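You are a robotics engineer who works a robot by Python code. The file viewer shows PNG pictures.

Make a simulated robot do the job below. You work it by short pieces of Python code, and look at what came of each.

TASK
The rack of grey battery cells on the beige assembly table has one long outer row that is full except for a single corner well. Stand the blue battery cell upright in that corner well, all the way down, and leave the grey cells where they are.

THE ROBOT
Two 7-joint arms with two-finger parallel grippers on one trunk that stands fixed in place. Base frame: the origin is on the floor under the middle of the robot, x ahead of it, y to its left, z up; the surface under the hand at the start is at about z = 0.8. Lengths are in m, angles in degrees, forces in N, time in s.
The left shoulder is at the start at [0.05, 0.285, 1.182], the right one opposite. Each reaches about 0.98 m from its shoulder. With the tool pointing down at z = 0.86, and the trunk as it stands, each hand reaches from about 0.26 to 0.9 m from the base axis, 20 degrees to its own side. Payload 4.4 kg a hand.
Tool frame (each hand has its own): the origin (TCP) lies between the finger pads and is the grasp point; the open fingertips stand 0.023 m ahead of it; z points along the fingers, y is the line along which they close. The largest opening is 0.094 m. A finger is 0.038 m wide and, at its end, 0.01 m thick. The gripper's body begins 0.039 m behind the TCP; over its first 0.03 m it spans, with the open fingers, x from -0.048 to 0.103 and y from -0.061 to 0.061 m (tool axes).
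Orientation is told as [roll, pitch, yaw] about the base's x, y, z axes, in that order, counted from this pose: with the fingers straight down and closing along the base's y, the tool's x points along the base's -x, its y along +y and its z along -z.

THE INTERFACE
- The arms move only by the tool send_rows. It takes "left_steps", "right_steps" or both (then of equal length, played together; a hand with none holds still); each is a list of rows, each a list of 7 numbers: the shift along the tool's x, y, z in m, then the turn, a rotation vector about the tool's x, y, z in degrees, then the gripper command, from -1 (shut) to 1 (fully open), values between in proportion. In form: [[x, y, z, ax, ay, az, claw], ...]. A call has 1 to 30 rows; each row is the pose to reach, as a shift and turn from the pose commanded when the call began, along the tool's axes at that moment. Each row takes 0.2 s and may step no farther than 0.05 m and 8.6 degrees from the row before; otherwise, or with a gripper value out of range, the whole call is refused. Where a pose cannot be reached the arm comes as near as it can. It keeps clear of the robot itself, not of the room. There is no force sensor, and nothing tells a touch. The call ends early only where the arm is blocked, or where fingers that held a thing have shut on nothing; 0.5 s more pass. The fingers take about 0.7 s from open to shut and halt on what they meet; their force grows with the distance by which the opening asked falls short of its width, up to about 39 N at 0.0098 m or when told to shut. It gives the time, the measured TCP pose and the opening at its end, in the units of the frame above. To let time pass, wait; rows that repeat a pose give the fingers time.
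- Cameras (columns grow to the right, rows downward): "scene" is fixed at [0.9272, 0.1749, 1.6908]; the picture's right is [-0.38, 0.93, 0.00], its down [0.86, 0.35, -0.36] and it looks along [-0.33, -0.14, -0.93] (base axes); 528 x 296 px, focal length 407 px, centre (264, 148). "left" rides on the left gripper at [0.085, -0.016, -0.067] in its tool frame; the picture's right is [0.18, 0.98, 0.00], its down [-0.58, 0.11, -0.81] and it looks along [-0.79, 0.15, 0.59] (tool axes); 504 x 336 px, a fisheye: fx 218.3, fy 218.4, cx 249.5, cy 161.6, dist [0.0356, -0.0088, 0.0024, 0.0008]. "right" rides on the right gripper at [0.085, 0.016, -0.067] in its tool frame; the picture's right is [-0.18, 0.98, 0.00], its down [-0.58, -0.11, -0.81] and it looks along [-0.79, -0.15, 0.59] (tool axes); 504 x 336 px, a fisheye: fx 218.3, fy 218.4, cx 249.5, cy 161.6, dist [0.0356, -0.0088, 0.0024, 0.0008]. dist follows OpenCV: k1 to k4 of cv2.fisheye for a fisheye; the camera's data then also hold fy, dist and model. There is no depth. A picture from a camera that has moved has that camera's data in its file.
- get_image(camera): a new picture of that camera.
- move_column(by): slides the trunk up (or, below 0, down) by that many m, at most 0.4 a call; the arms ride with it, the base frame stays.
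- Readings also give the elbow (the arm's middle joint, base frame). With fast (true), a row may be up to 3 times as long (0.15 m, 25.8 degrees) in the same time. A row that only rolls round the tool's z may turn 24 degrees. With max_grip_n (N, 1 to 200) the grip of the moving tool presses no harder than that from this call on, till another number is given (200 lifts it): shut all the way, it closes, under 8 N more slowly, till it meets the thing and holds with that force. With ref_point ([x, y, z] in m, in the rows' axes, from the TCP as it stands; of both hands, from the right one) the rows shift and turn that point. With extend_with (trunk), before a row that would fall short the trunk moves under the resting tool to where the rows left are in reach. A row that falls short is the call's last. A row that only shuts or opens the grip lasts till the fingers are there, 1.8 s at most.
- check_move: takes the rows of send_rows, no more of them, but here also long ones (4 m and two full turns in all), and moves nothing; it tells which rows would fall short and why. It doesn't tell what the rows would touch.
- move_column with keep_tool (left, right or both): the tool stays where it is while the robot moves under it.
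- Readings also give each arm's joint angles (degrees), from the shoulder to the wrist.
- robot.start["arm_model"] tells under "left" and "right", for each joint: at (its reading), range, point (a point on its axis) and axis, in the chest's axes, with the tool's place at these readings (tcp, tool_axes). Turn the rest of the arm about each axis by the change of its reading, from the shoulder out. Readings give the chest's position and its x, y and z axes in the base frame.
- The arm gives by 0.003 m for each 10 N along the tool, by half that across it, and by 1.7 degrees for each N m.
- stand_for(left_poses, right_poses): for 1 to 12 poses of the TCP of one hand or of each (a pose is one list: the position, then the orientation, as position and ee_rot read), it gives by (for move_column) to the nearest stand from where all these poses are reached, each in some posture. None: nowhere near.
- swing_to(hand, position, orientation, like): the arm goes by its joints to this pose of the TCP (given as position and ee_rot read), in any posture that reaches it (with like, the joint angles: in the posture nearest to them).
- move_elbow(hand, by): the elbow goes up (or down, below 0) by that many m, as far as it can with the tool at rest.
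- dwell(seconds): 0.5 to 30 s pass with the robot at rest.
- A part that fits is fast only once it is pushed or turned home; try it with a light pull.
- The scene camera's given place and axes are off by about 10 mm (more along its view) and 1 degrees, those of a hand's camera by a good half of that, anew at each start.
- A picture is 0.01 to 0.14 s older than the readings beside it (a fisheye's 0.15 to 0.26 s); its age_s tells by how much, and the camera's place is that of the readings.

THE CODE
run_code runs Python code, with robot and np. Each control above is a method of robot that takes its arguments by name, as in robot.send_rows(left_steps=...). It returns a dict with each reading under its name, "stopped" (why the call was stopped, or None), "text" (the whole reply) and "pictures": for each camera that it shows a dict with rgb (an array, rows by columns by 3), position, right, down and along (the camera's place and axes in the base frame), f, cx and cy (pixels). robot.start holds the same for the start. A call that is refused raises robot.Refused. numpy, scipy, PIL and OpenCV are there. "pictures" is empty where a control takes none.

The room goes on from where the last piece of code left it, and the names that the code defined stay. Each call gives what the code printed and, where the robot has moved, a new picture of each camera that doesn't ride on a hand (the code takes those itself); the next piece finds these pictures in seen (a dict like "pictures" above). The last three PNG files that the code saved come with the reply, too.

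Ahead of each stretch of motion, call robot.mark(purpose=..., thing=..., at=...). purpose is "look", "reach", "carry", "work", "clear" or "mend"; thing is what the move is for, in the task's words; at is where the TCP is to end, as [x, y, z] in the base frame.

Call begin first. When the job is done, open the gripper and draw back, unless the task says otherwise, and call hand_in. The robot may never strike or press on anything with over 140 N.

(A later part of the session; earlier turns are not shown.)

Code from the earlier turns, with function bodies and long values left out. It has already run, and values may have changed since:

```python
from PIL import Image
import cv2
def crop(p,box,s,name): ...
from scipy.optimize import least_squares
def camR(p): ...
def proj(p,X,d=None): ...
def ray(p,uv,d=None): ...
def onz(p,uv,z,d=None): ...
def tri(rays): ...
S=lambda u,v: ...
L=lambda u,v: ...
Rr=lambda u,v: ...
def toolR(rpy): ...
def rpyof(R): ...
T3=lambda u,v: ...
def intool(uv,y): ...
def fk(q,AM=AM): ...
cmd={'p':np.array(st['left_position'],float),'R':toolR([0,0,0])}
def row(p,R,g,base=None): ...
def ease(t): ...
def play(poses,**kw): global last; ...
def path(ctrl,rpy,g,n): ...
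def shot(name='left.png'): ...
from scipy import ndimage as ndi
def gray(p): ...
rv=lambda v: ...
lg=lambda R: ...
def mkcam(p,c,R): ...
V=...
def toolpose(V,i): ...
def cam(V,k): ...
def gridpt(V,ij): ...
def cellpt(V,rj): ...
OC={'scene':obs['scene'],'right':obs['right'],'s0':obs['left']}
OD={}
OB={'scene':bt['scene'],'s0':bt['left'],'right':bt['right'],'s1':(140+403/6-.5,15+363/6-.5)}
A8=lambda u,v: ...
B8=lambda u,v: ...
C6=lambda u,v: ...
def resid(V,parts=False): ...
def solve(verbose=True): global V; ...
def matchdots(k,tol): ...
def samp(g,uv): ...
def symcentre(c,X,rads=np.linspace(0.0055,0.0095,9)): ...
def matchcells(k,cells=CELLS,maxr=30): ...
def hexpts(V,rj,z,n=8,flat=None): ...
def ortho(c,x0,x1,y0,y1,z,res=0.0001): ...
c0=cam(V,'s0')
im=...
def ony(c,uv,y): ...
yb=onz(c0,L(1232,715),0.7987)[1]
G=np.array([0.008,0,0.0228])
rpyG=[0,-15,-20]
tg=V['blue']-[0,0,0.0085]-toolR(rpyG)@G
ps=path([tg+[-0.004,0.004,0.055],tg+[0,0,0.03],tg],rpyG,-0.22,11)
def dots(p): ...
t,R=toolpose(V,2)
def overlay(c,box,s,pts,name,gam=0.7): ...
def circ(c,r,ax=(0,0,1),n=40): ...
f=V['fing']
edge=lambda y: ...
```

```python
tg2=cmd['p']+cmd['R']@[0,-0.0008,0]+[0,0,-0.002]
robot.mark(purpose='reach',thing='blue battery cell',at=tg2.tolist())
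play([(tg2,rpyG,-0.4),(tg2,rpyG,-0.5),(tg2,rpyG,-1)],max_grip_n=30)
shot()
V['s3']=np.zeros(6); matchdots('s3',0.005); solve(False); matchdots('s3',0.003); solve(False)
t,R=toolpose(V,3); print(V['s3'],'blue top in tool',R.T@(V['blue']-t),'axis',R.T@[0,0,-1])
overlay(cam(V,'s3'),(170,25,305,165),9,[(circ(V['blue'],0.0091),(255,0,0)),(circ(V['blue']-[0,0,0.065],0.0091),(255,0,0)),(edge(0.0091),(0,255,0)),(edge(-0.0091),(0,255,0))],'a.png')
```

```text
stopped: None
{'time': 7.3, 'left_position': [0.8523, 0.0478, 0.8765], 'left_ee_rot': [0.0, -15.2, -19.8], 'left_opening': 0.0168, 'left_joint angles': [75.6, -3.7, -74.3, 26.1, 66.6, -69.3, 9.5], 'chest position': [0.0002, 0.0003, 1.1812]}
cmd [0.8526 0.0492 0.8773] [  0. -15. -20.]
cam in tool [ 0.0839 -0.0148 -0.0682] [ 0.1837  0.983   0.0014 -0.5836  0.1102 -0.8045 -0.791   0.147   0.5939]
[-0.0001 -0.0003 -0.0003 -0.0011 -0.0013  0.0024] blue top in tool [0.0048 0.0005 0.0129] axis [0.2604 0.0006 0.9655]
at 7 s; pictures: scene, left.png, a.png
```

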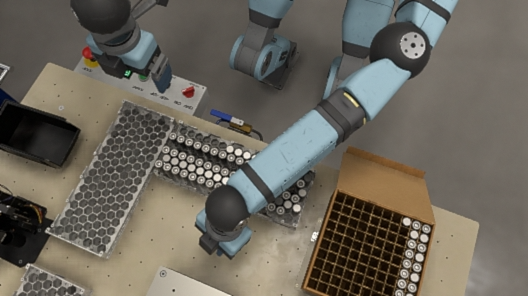

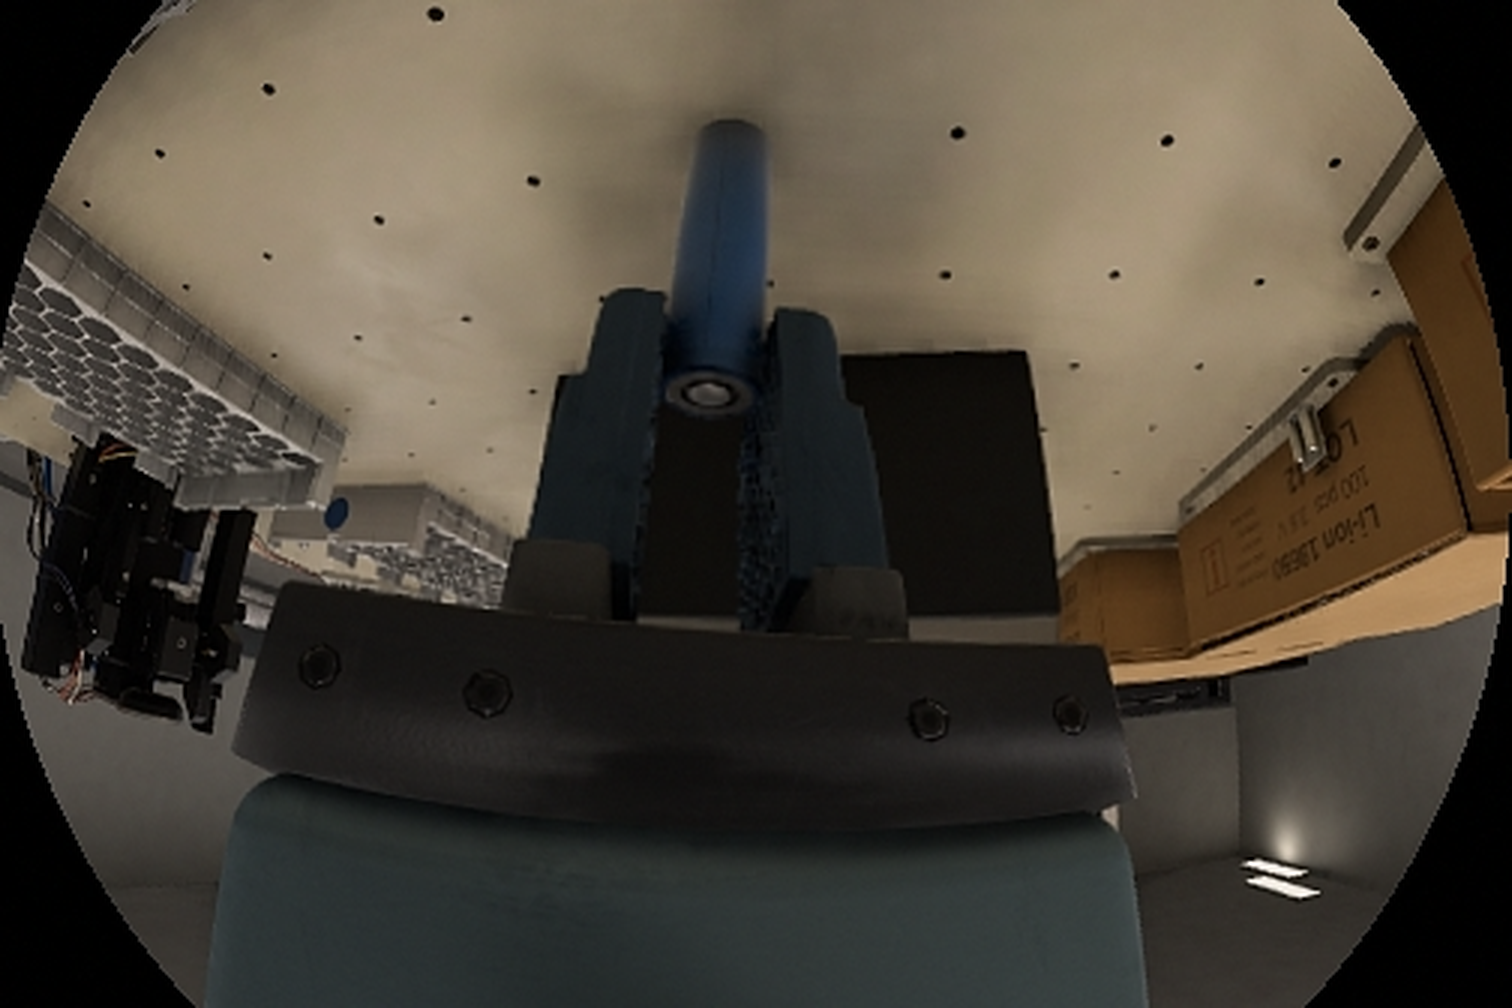

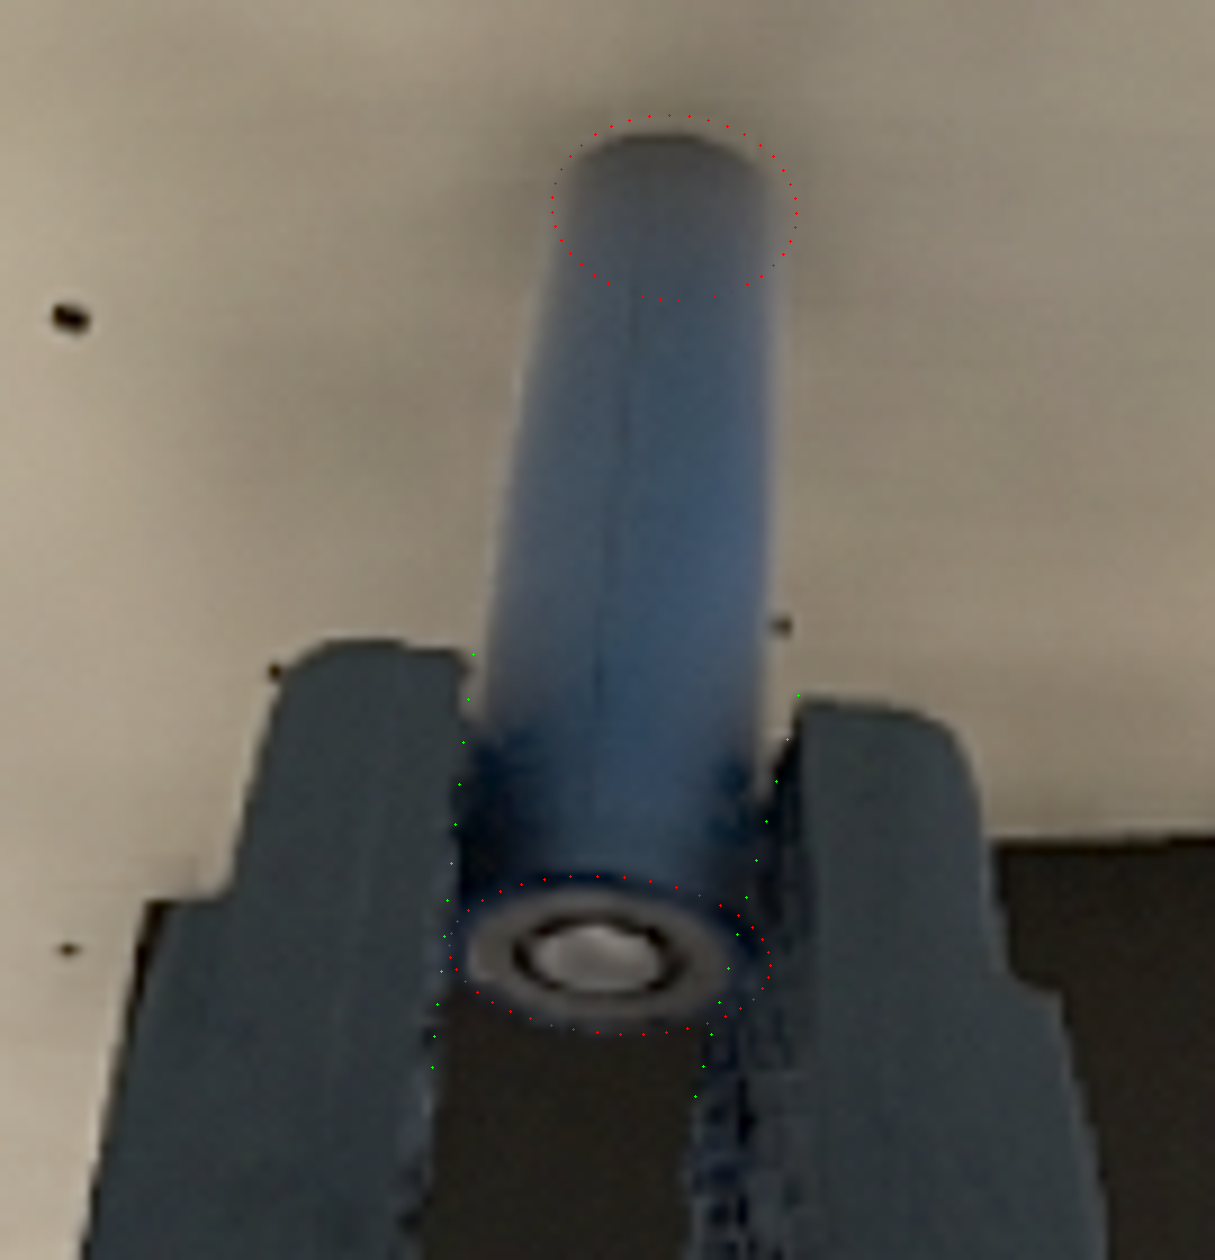

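```python
TOP=np.array([0.0048,-0.0001,0.0129]); AX=np.array([0.2604,0.0006,0.9655]); BOT=TOP+0.065*AX
rpyW=[0,-15,-95]
W=V['rack'][:3].copy()
tg=W+[0,0,0.009]-toolR(rpyW)@BOT
ps=path([cmd['p']+[-0.003,0.001,0.06],tg+[0.04,-0.04,0.015],tg],rpyW,-1,17)
for p,r,g in ps: print(p+toolR(r)@BOT,r[2].round(1))
print(robot.check_move(left_steps=[row(p,toolR(r),g) for p,r,g in ps])['text'])
robot.mark(purpose='carry',thing='blue battery cell',at=(tg-[0,0,0.061]).tolist())
play(ps)
shot()
```

```text
[0.8512 0.0497 0.8004] -20.7
[0.8507 0.0501 0.8053] -22.9
[0.8495 0.0513 0.8128] -26.2
[0.8472 0.0539 0.8221] -30.5
[0.8432 0.0582 0.8324] -35.6
[0.8375 0.0647 0.8428] -41.4
[0.83   0.0732 0.8528] -47.7
[0.8209 0.0834 0.8616] -54.2
[0.8107 0.0948 0.8689] -60.8
[0.8    0.1068 0.8743] -67.3
[0.7894 0.1186 0.8778] -73.6
[0.7793 0.1295 0.8795] -79.4
[0.7705 0.139  0.8797] -84.5
[0.7632 0.1467 0.8789] -88.8
[0.7578 0.1524 0.8776] -92.1
[0.7544 0.1559 0.8766] -94.3
[0.7532 0.1571 0.8761] -95.0
every row is in reach
stopped: None
{'time': 11.0, 'left_position': [0.7535, 0.1553, 0.9564], 'left_ee_rot': [0.0, -14.9, -95.1], 'left_opening': 0.0168, 'left_joint angles': [74.7, 22.8, -71.4, 64.3, 84.2, -86.6, -56.4], 'chest position': [-0.0002, 0.0005, 1.1824]}
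cmd [0.7531 0.1557 0.9548] [  0. -15. -95.]
cam in tool [ 0.0857 -0.016  -0.0671] [ 0.1855  0.9826  0.0006 -0.5799  0.11   -0.8072 -0.7933  0.1494  0.5903]
at 11 s; pictures: scene, left.png
```

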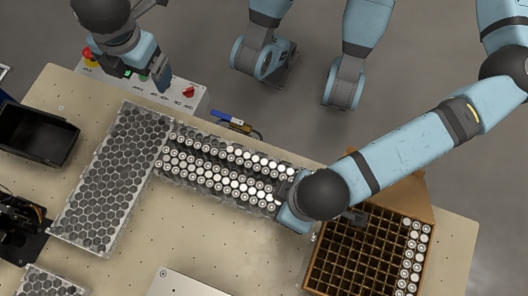

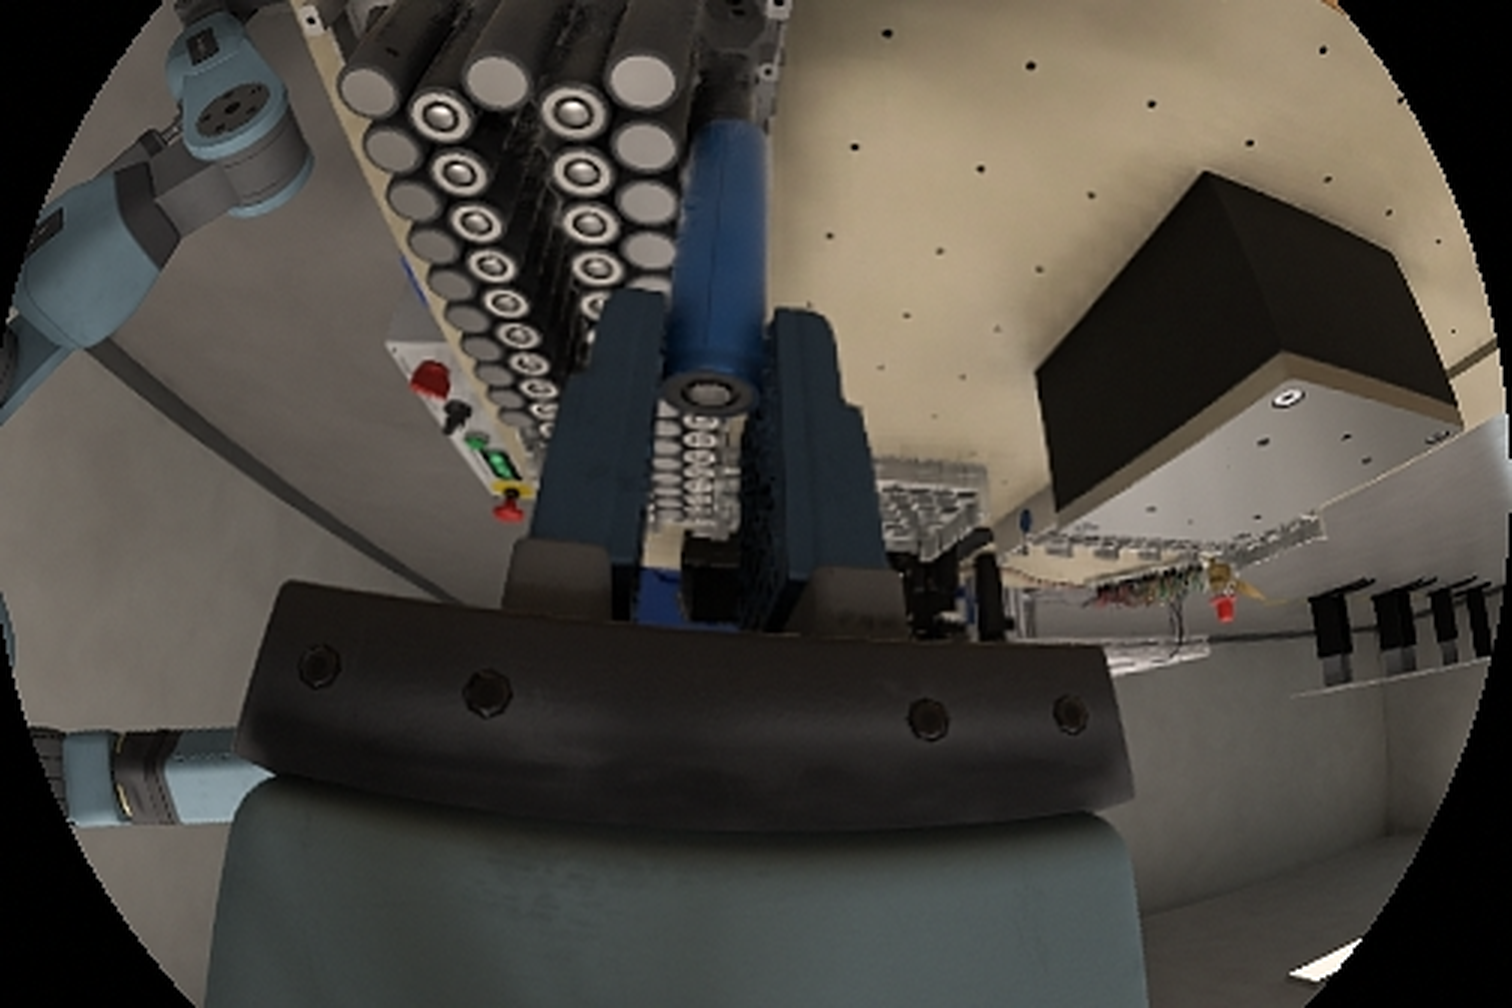

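```python
V['s4']=np.zeros(6); matchdots('s4',0.006); solve(False); matchdots('s4',0.003)
vis=[(1,j) for j in range(10,16)]+[(2,j) for j in range(9,16)]+[(3,15)]+[(4,j) for j in range(12,16)]+[(5,15),(5,14),(5,13)]
matchcells('s4',vis); 
OB['s2']=(170+586/9-.5,25+912/9-.5)
solve()
# in-camera pose of held cell from s3 (still standing on the table there)
c3=cam(V,'s3'); R3=camR(c3)
top3=onz(c3,(170+598/9-.5,25+957/9-.5),V['blue'][2]); print('top3',top3,top3-V['blue'])
TOPc=R3.T@(top3-c3['position']); AXc=R3.T@[0,0,-1]
def held(k):
    c=cam(V,k);R=camR(c); T=c['position']+R@TOPc; a=R@AXc; return T,a,T+0.065*a
T,a,B=held('s4'); W=V['rack'][:3]; print('top-W',T-W,'bot-W',B-W,a)
overlay(cam(V,'s4'),(170,0,305,145),9,[(circ(T,0.0091,a),(255,0,0)),(circ(B,0.0091,a),(255,0,0)),(hexpts(V,(6,15),0.8195),(0,255,0))]+[(circ(cellpt(V,q)[0],0.0091),(0,255,255)) for q in[(5,15),(5,14),(6,14),(4,15)]],'a.png',0.55)
```

```text
grid [0.8511 0.0498 0.799  0.0009 0.05  ] +- [0.0005 0.0004 0.0007 0.0017 0.0001]
rack [0.752  0.1573 0.8678 0.009  0.0198 0.0171] +- [0.0004 0.0004 0.0007 0.0017 0.     0.    ]
blue [0.8503 0.0502 0.8639] +- [0.0007 0.0005 0.0008]
scene [-0.0002 -0.0059  0.003  -0.011   0.      0.0064] +- [0.001  0.0014 0.0011 0.0015 0.0011 0.0016]
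right [-0.0037 -0.0029  0.0046  0.0058 -0.0048  0.0056] +- [0.0007 0.0007 0.0008 0.0011 0.0015 0.0011]
he [ 0.0003  0.0087  0.0014  0.0003 -0.008   0.0087] +- [0.0003 0.0002 0.0006 0.001  0.0017 0.001 ]
fing [ 0.018   0.0225 -0.0284] +- [0.0003 0.0005 0.0006]
s0 [-0.      0.      0.0006 -0.0006  0.0008 -0.0018] +- [0.0005 0.0005 0.0004 0.0011 0.0012 0.001 ]
s1 [-0.0003 -0.0005 -0.0004 -0.0027  0.0035  0.001 ] +- [0.0003 0.0003 0.0003 0.001  0.0011 0.001 ]
s2 [-0.0005  0.0005  0.0009 -0.0023 -0.0001  0.0008] +- [0.0003 0.0003 0.0003 0.001  0.0012 0.001 ]
s3 [-0.0004 -0.0004 -0.0002 -0.0012 -0.0012  0.0012] +- [0.0003 0.0003 0.0003 0.0009 0.0012 0.001 ]
s4 [ 0.0026 -0.0001  0.0012  0.0009 -0.0003  0.0115] +- [0.0005 0.0004 0.0003 0.0011 0.001  0.0011]
{'bright': (2, 1.49), 'bs0': (2, 0.53), 'bs1': (2, 0.21), 'bs2': (2, 0.06), 'bscene': (2, 0.66), 'cright': (112, 0.23), 'cs0': (104, 0.27), 'cs1': (8, 0.17), 'cs4': (30, 0.34), 'cscene': (148, 0.16), 'dright': (40, 0.47), 'ds0': (20, 0.37), 'ds1': (46, 0.47), 'ds2': (36, 0.38), 'ds3': (42, 0.46), 'ds4': (36, 0.53), 'dscene': (72, 0.44), 'fing': (20, 1.25), 'pf': (3, 0.53), 'pg': (1, 0.44), 'phe': (6, 0.87), 'pright': (6, 0.59), 'ps0': (18, 0.63), 'ps1': (18, 0.67), 'ps2': (18, 0.6), 'ps3': (18, 0.67), 'ps4': (18, 2.2), 'pscene': (6, 0.47)}
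top3 [0.85   0.0496 0.8639] [-0.0003 -0.0006  0.    ]
top-W [0.0039 0.0006 0.075 ] bot-W [0.004  0.0008 0.01  ] [ 0.0011  0.0024 -1.    ]
at 11 s; pictures: a.png
```

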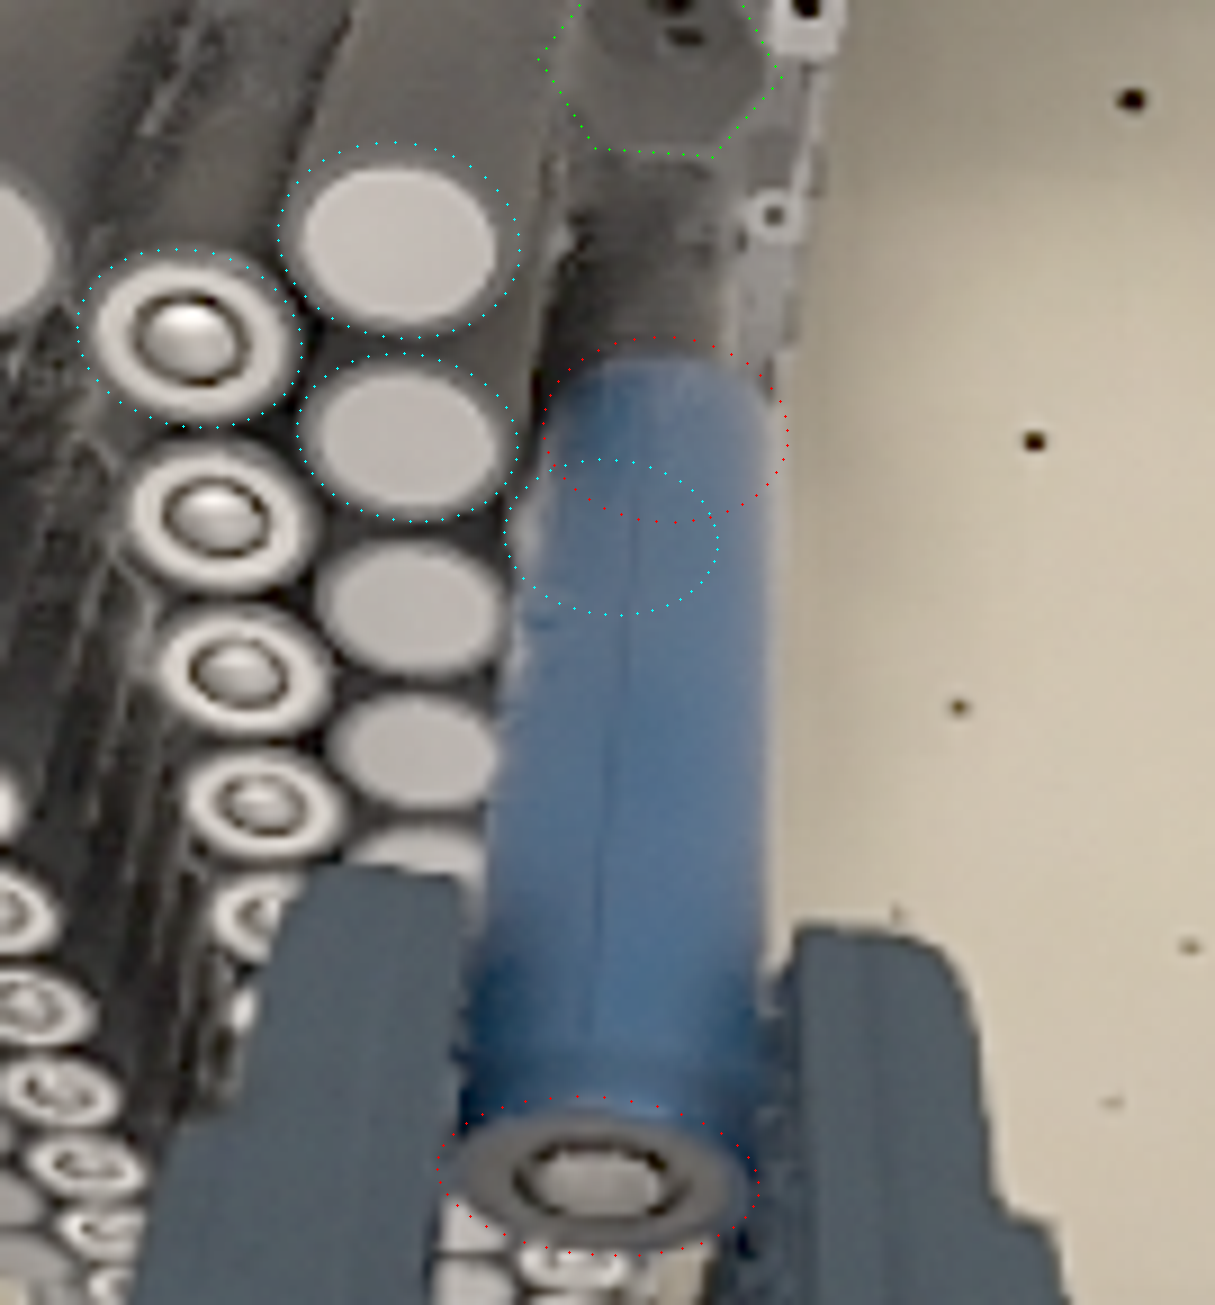

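```python
d=np.array([0.0005,0.0004,0])-(B-W)*[1,1,0]
tg=cmd['p']+d+[0,0,0.844-B[2]]
robot.mark(purpose='carry',thing='blue battery cell',at=(tg-[0,0,0.028]).tolist())
play(path([cmd['p']+d+[0,0,-0.002],cmd['p']+d+[0,0,-0.008],tg],rpyW,-1,7))
shot()
def pnp(k,cells,init=None):
    V[k]=np.array(init if init is not None else V['s%d'%(int(k[1:])-1)]).copy()
    def f(x):
        VV=dict(V);VV[k]=x;c=cam(VV,k);r=[]
        if OC.get(k): r.append((proj(c,cellpt(V,list(OC[k])))-np.array(list(OC[k].values()))).ravel()/0.2)
        if OD.get(k): r.append((proj(c,gridpt(V,list(OD[k])))-np.array(list(OD[k].values()))).ravel()/0.2)
        return np.concatenate(r)
    for it,tol in enumerate([0.006,0.003,0.003]):
        matchdots(k,tol)
        if it: matchcells(k,cells)
        s=least_squares(f,V[k],loss='soft_l1',x_scale=0.001); V[k]=s.x
    print(k,V[k],'n',len(OC[k]),len(OD[k]),'rms',np.sqrt((s.fun**2).mean())*0.2)
def show(k,box=(170,5,305,150)):
    T,a,B=held(k); W=V['rack'][:3]; print('top-W',(T-W)*1e3,'bot-W',(B-W)*1e3,a,'botz',B[2])
    overlay(cam(V,k),box,9,[(circ(T,0.0091,a),(255,0,0)),(circ(B,0.0091,a),(255,0,0)),(hexpts(V,(6,15),0.820),(0,255,0))]+[(circ(cellpt(V,q)[0],0.0091),(0,255,255)) for q in[(5,15),(5,14),(6,14),(4,15)]],'a.png',0.55)
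    return T,a,B
pnp('s5',[(1,j) for j in range(11,16)]+[(2,j) for j in range(11,16)]+[(3,15),(4,15),(4,14),(5,15)])
T,a,B=show('s5')
```

```text
stopped: None
{'time': 12.6, 'left_position': [0.7493, 0.1546, 0.921], 'left_ee_rot': [0.0, -14.9, -95.0], 'left_opening': 0.0168, 'left_joint angles': [72.8, 22.9, -73.0, 64.0, 83.8, -83.6, -57.0], 'chest position': [-0.0002, 0.0005, 1.1824]}
cmd [0.7497 0.1553 0.921 ] [  0. -15. -95.]
cam in tool [ 0.0854 -0.0151 -0.0671] [ 0.1852  0.9827  0.0006 -0.5793  0.1097 -0.8077 -0.7938  0.1492  0.5896]
s5 [ 0.0015  0.0011  0.0042  0.0007 -0.0003 -0.0005] n 14 18 rms 0.14338086680013648
top-W [-0.6695  1.4577 44.2167] bot-W [ -0.599    1.5979 -20.7831] [ 0.0011  0.0022 -1.    ] botz 0.8470165691671908
at 13 s; pictures: scene, left.png, a.png
```

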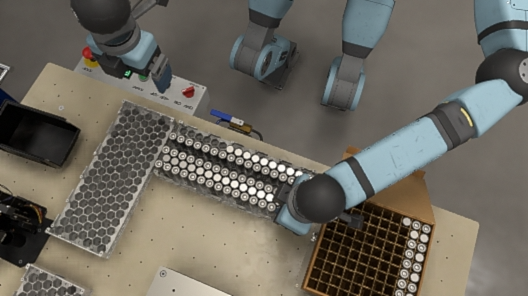

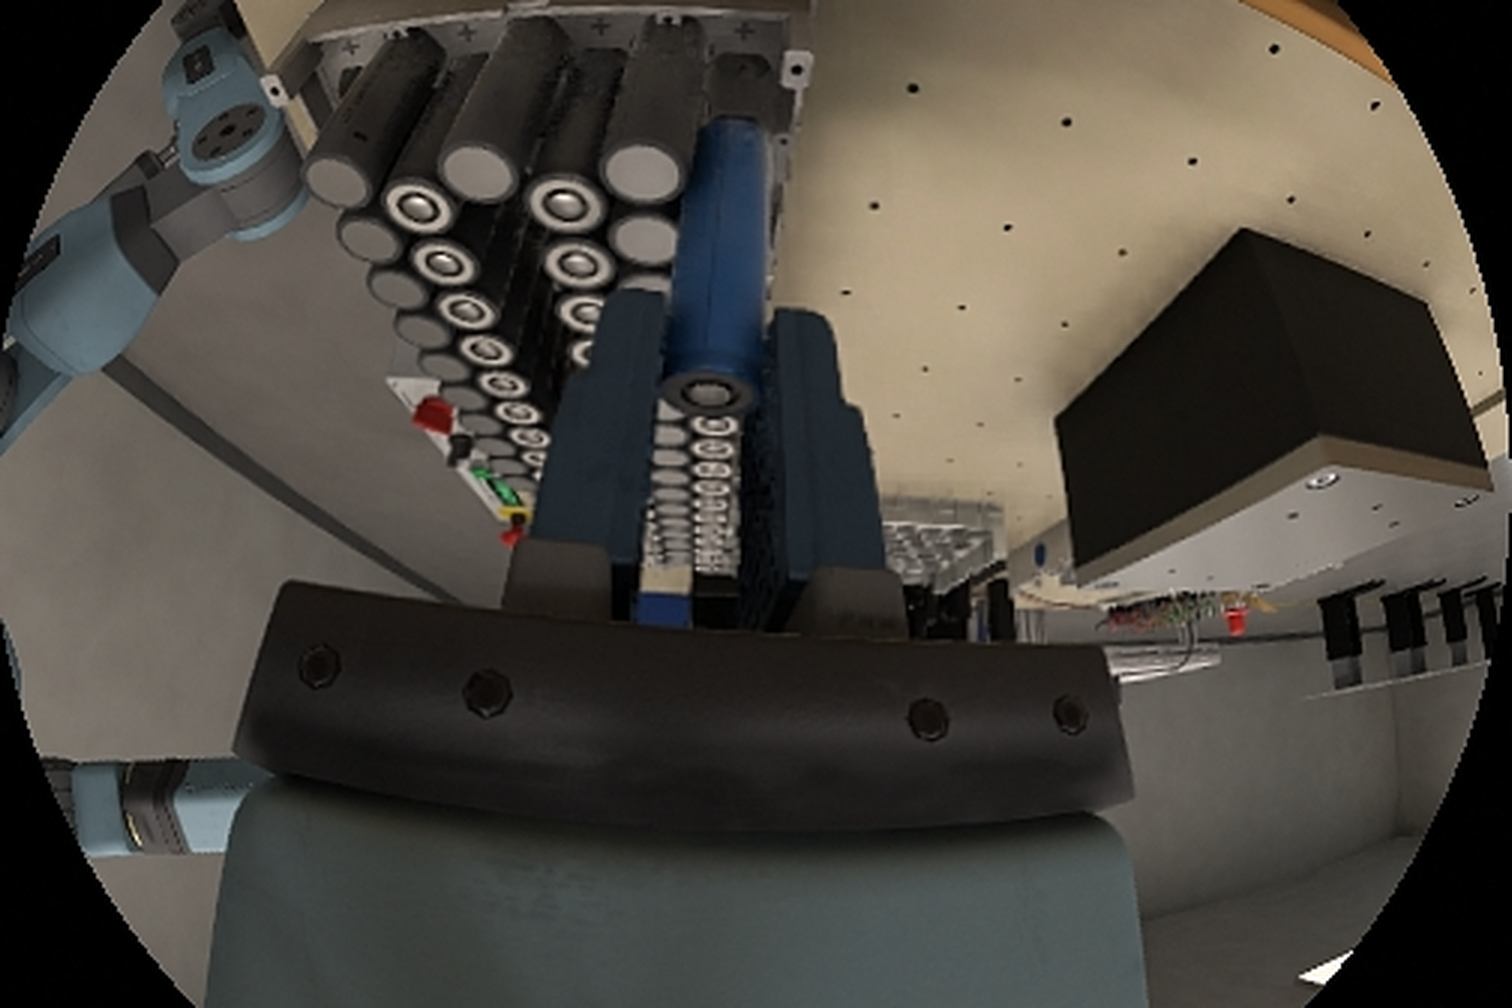

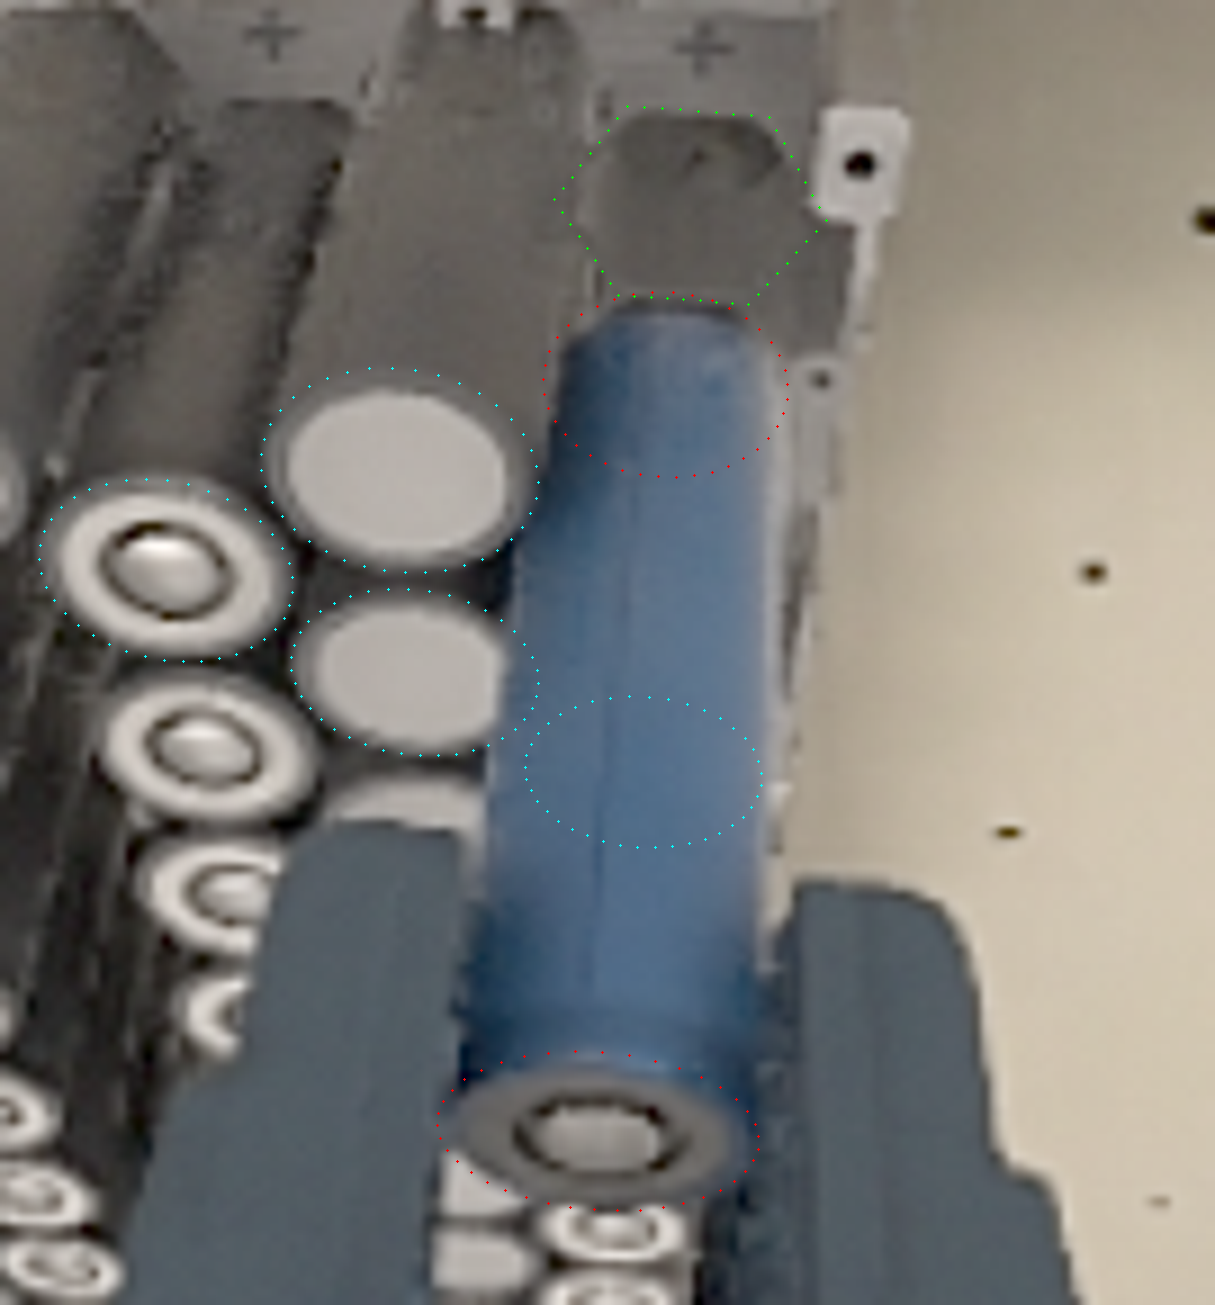

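```python
def flat(k,T,a):
    # picture on the plane through the cell's axis, facing the camera
    c=cam(V,k); n=c['position']-T; n-=a*(n@a); n/=np.linalg.norm(n); e=np.cross(a,n)
    hs=np.arange(0.080,-0.008,-0.0001); ws=np.arange(-0.014,0.014,0.0001)
    H,Wd=np.meshgrid(hs,ws,indexing='ij'); X=T+H.reshape(-1,1)*a+Wd.reshape(-1,1)*e
    uv=proj(c,X).astype(np.float32)
    im=cv2.remap(c['rgb'],uv[:,0].reshape(H.shape),uv[:,1].reshape(H.shape),cv2.INTER_CUBIC)
    im=np.clip(255*(im/200.)**0.6,0,255).astype(np.uint8)
    for x in(48,140,232): im[::6,x]=(255,0,0)
    # profile along the near generator
    hh=np.arange(0.058,0.069,0.0005); pr=[]
    for h in hh:
        an=np.radians(np.linspace(-20,20,9)); Y=T+h*a+0.0091*(np.outer(np.cos(an),n)+np.outer(np.sin(an),e))
        uv=proj(c,Y); pr.append([samp(c['rgb'][...,i].astype(float),uv).mean() for i in range(3)])
    pr=np.array(pr); print(k,'lum',(pr@[.3,.59,.11]).round().astype(int)); print('   b-r',(pr[:,2]-pr[:,0]).round().astype(int))
    return im
print(np.arange(58,69,.5))
ims=[flat('s2',V['blue'],np.array([0,0,-1.]))]+[flat(k,*held(k)[:2]) for k in['s3','s4','s5']]
Image.fromarray(np.hstack(ims)).save('a.png')
o=ortho(cam(V,'s5'),W[0]-0.02,W[0]+0.02,W[1]-0.02,W[1]+0.03,0.820,0.00005); o=np.clip(o*2.6,0,255).astype(np.uint8).copy()
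for X in hexpts(V,(6,15),0.82,flat=0.0187): cv2.circle(o,(int((X[1]-W[1]+0.02)/0.00005),int((X[0]-W[0]+0.02)/0.00005)),1,(0,255,0),-1)
Image.fromarray(o).save('b.png')
```

```text
[58.  58.5 59.  59.5 60.  60.5 61.  61.5 62.  62.5 63.  63.5 64.  64.5
 65.  65.5 66.  66.5 67.  67.5 68.  68.5]
s2 lum [44 44 44 43 43 43 42 40 40 46 64 82 85 84 84 85 86 87 88 89 91 93 94]
   b-r [  1   0   0  -1  -2  -3  -4  -6  -9 -12 -15 -19 -22 -24 -25 -26 -27 -27
 -27 -28 -28 -28 -28]
s3 lum [40 39 39 39 38 38 36 35 39 52 65 72 77 78 78 78 79 81 82 84 86 87 88]
   b-r [  0  -1  -2  -2  -3  -4  -5  -7 -10 -13 -16 -18 -21 -22 -23 -24 -25 -25
 -25 -25 -26 -26 -26]
s4 lum [54 54 54 54 54 55 56 56 54 49 43 40 38 37 36 38 40 41 40 39 40 41 41]
   b-r [30 30 28 27 25 23 21 17 13  9  5  1 -2 -4 -6 -6 -7 -7 -7 -7 -6 -6 -6]
s5 lum [47 46 46 45 45 45 45 47 44 36 29 27 28 35 42 43 41 40 39 38 38 38 38]
   b-r [25 24 22 21 20 18 16 14 11  7  4  1 -1 -3 -4 -5 -5 -5 -6 -6 -6 -6 -6]
at 13 s; pictures: a.png, b.png
```

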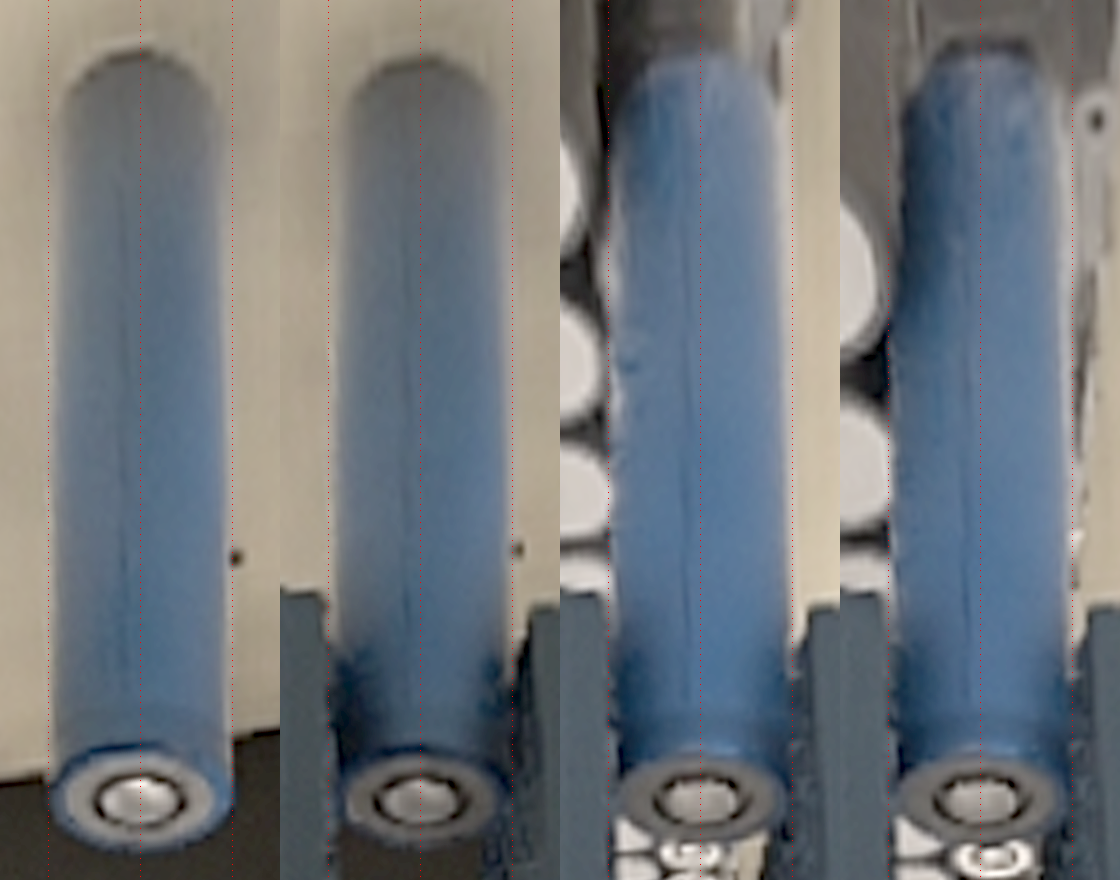

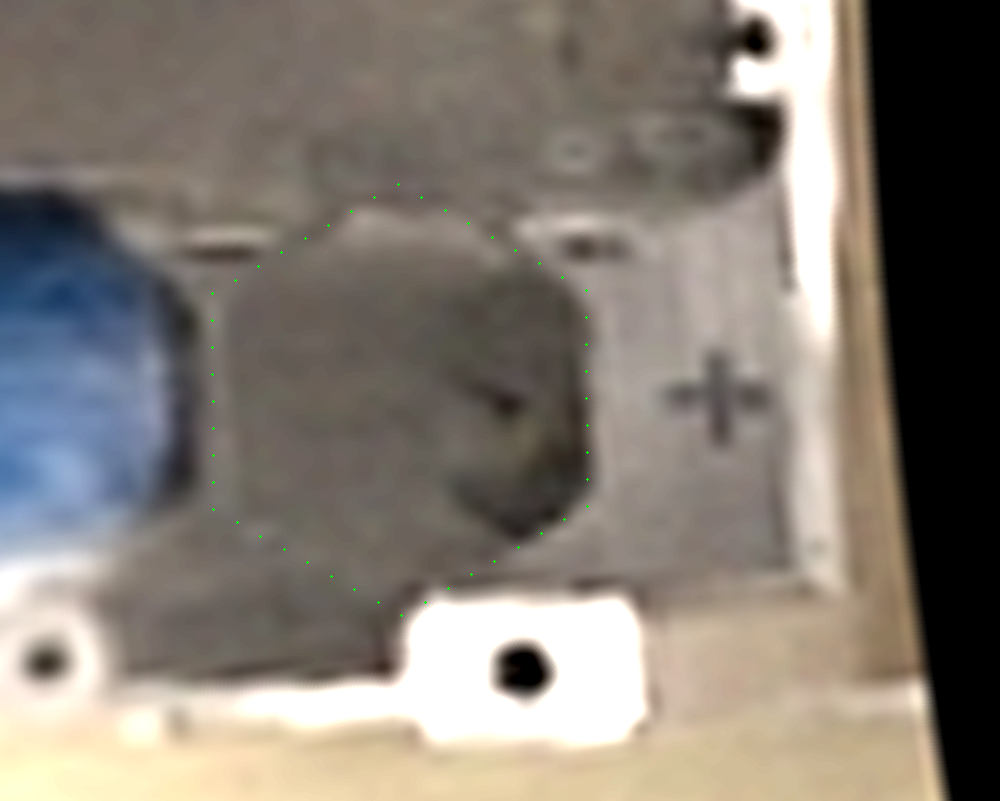

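```python
aim=np.array([0,0.0002,0])
d=aim-(B-W)*[1,1,0]
tg=cmd['p']+d+[0,0,0.8225-B[2]]
play(path([cmd['p']+d+[0,0,-0.006],tg],rpyW,-1,5))
shot()
cl=[(1,j) for j in range(11,16)]+[(2,j) for j in range(12,16)]+[(3,15),(4,15),(5,15)]
pnp('s6',cl)
T,a,B=show('s6')
_=flat('s6',T,a)
```

```text
stopped: None
{'time': 14.1, 'left_position': [0.7495, 0.1549, 0.8973], 'left_ee_rot': [0.1, -14.8, -94.9], 'left_opening': 0.0168, 'left_joint angles': [71.1, 22.4, -73.2, 62.9, 82.7, -81.9, -57.9], 'chest position': [-0.0002, 0.0005, 1.1824]}
cmd [0.7503 0.1539 0.8965] [  0. -15. -95.]
cam in tool [ 0.0844 -0.0152 -0.0666] [ 0.1827  0.9832 -0.0003 -0.5796  0.1074 -0.8078 -0.7942  0.1477  0.5895]
s6 [ 0.0015  0.0018  0.0005 -0.0001 -0.001  -0.0009] n 11 14 rms 0.1592393897904217
top-W [-0.0998  0.7008 15.9927] bot-W [  0.0195   0.7889 -49.0072] [ 0.0018  0.0014 -1.    ] botz 0.8187924924605963
s6 lum [30 30 30 30 30 30 31 31 29 19 12 18 28 35 41 43 43 43 42 42 42 42 40]
   b-r [ 7  8  7  7  7  6  6  5  4  3  2  1 -1 -2 -3 -3 -4 -4 -4 -4 -3 -3 -3]
at 14 s; pictures: scene, left.png, a.png
```

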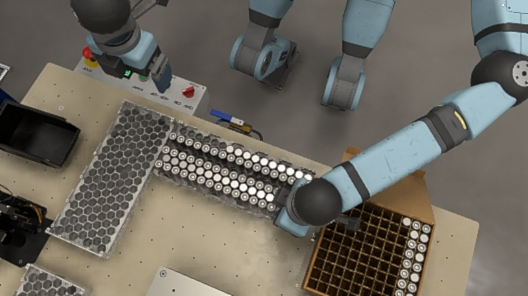

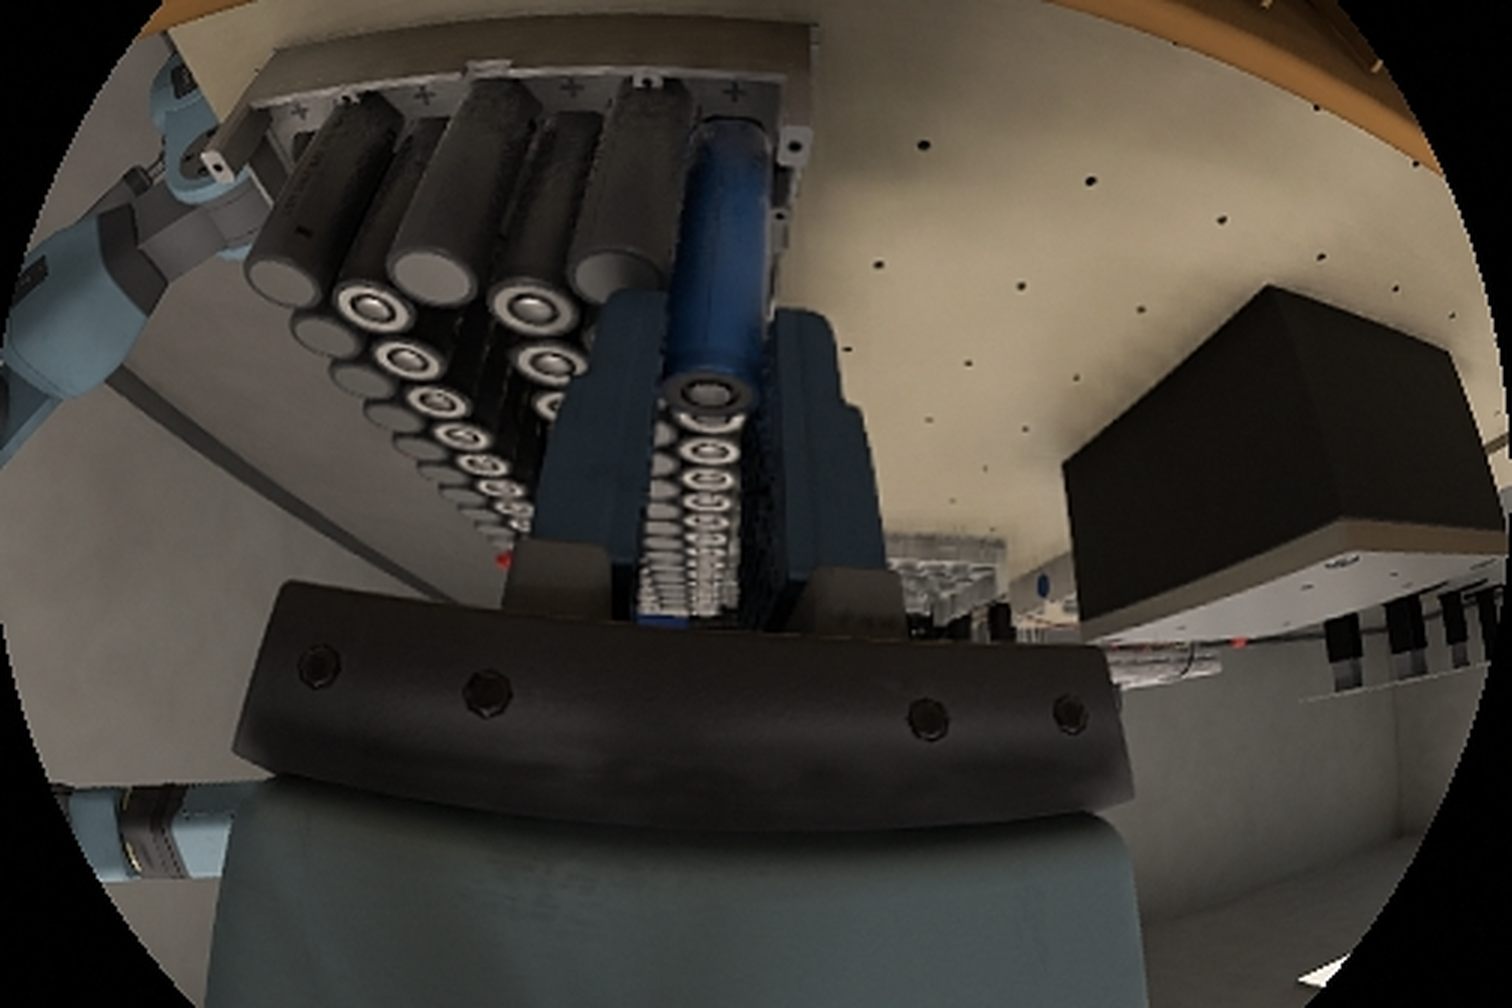

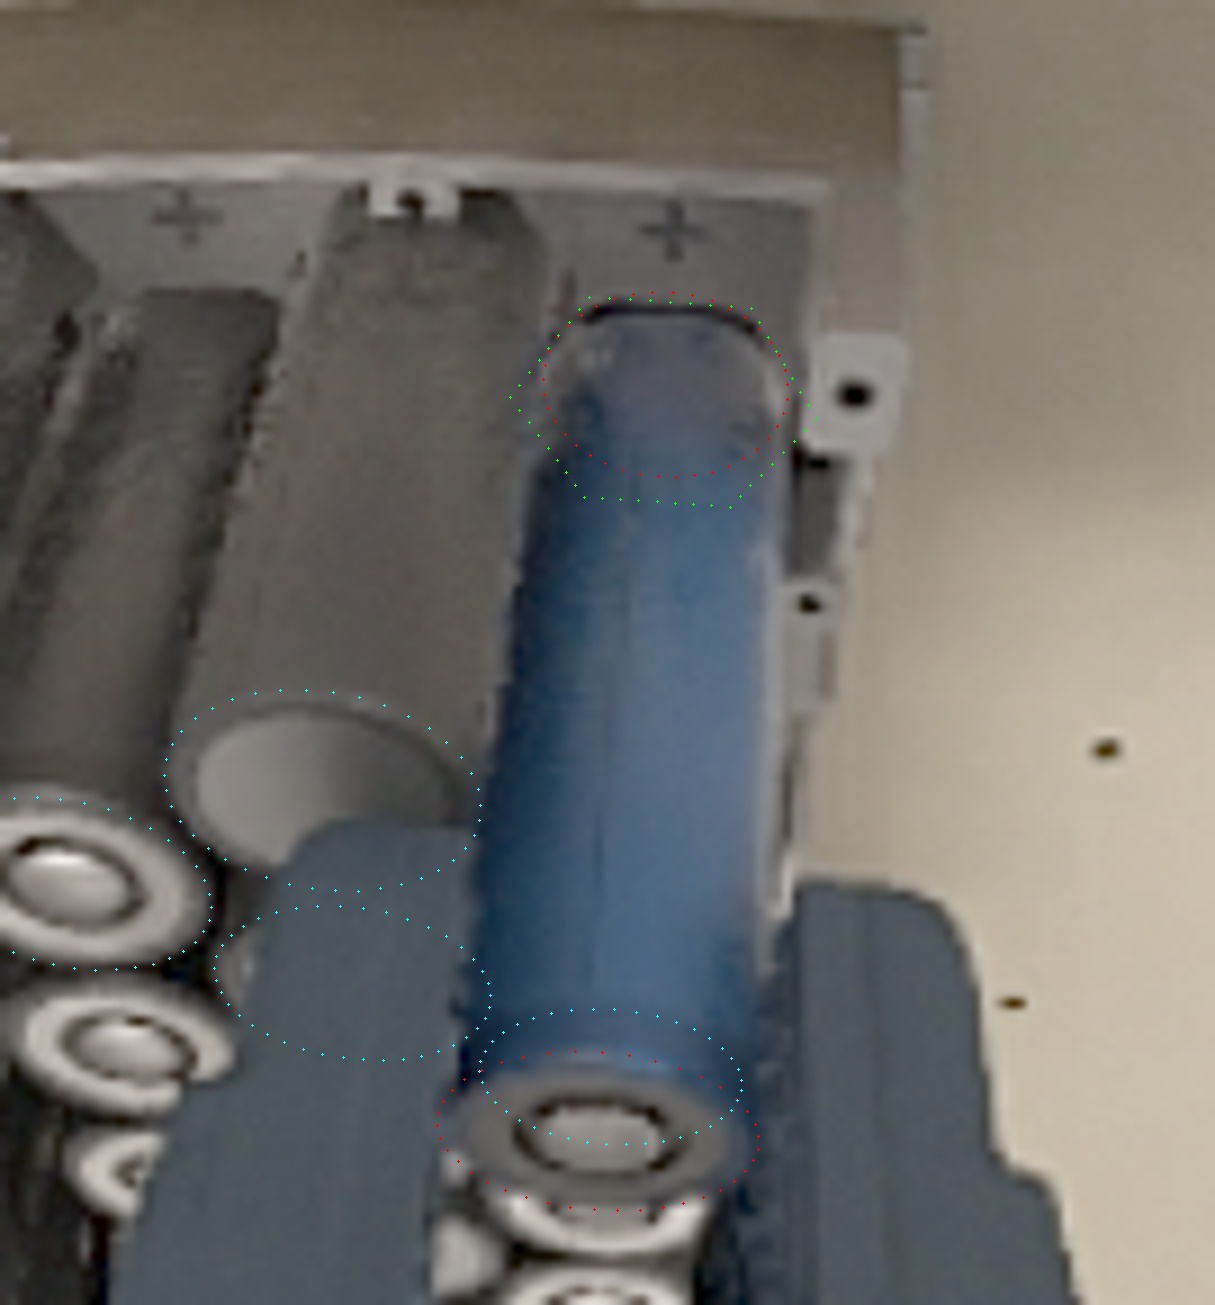

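```python
def corner(k):
    t,R=toolpose(V,int(k[1:])); return (t+R@[0.0185,-0.011,0.0228]-W)*1e3
print('corner',corner('s6'))
d=np.array([0,-0.0005,0])
tg=cmd['p']+d+[0,0,-0.0028]
robot.mark(purpose='carry',thing='blue battery cell',at=tg.tolist())
play([(cmd['p']+d+[0,0,-0.001],rpyW,-1),(tg,rpyW,-1)])
shot()
cl=[(1,j) for j in range(11,16)]+[(2,j) for j in range(12,16)]+[(3,15),(4,15)]
pnp('s7',cl)
T,a,B=show('s7'); print('corner',corner('s7'))
_=flat('s7',T,a)
```

```text
corner [-10.0906  11.2429   2.3596]
stopped: None
{'time': 14.8, 'left_position': [0.7499, 0.1542, 0.8963], 'left_ee_rot': [0.2, -14.7, -95.0], 'left_opening': 0.0168, 'left_joint angles': [71.0, 22.3, -73.3, 62.8, 82.6, -81.9, -57.9], 'chest position': [-0.0004, 0.0006, 1.1824]}
cmd [0.7503 0.1534 0.8937] [  0. -15. -95.]
cam in tool [ 0.0849 -0.0154 -0.0664] [ 0.1845  0.9828  0.0006 -0.5813  0.1095 -0.8063 -0.7925  0.1484  0.5915]
s7 [ 0.0016  0.0019  0.0015  0.0018  0.0006 -0.0009] n 10 12 rms 0.182782674406818
top-W [-0.0094  0.328  14.27  ] bot-W [  0.0081   0.5385 -50.7297] [ 0.0003  0.0032 -1.    ] botz 0.8170700111458934
corner [-10.0214  10.8958   0.6725]
s7 lum [31 31 30 29 28 27 26 25 28 35 41 44 45 44 44 44 45 45 46 46 44 43 42]
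   b-r [ 8  8  8  8  8  8  8  6  5  3  1  0 -2 -3 -3 -4 -4 -4 -4 -4 -3 -3 -3]
at 15 s; pictures: scene, left.png, a.png
```

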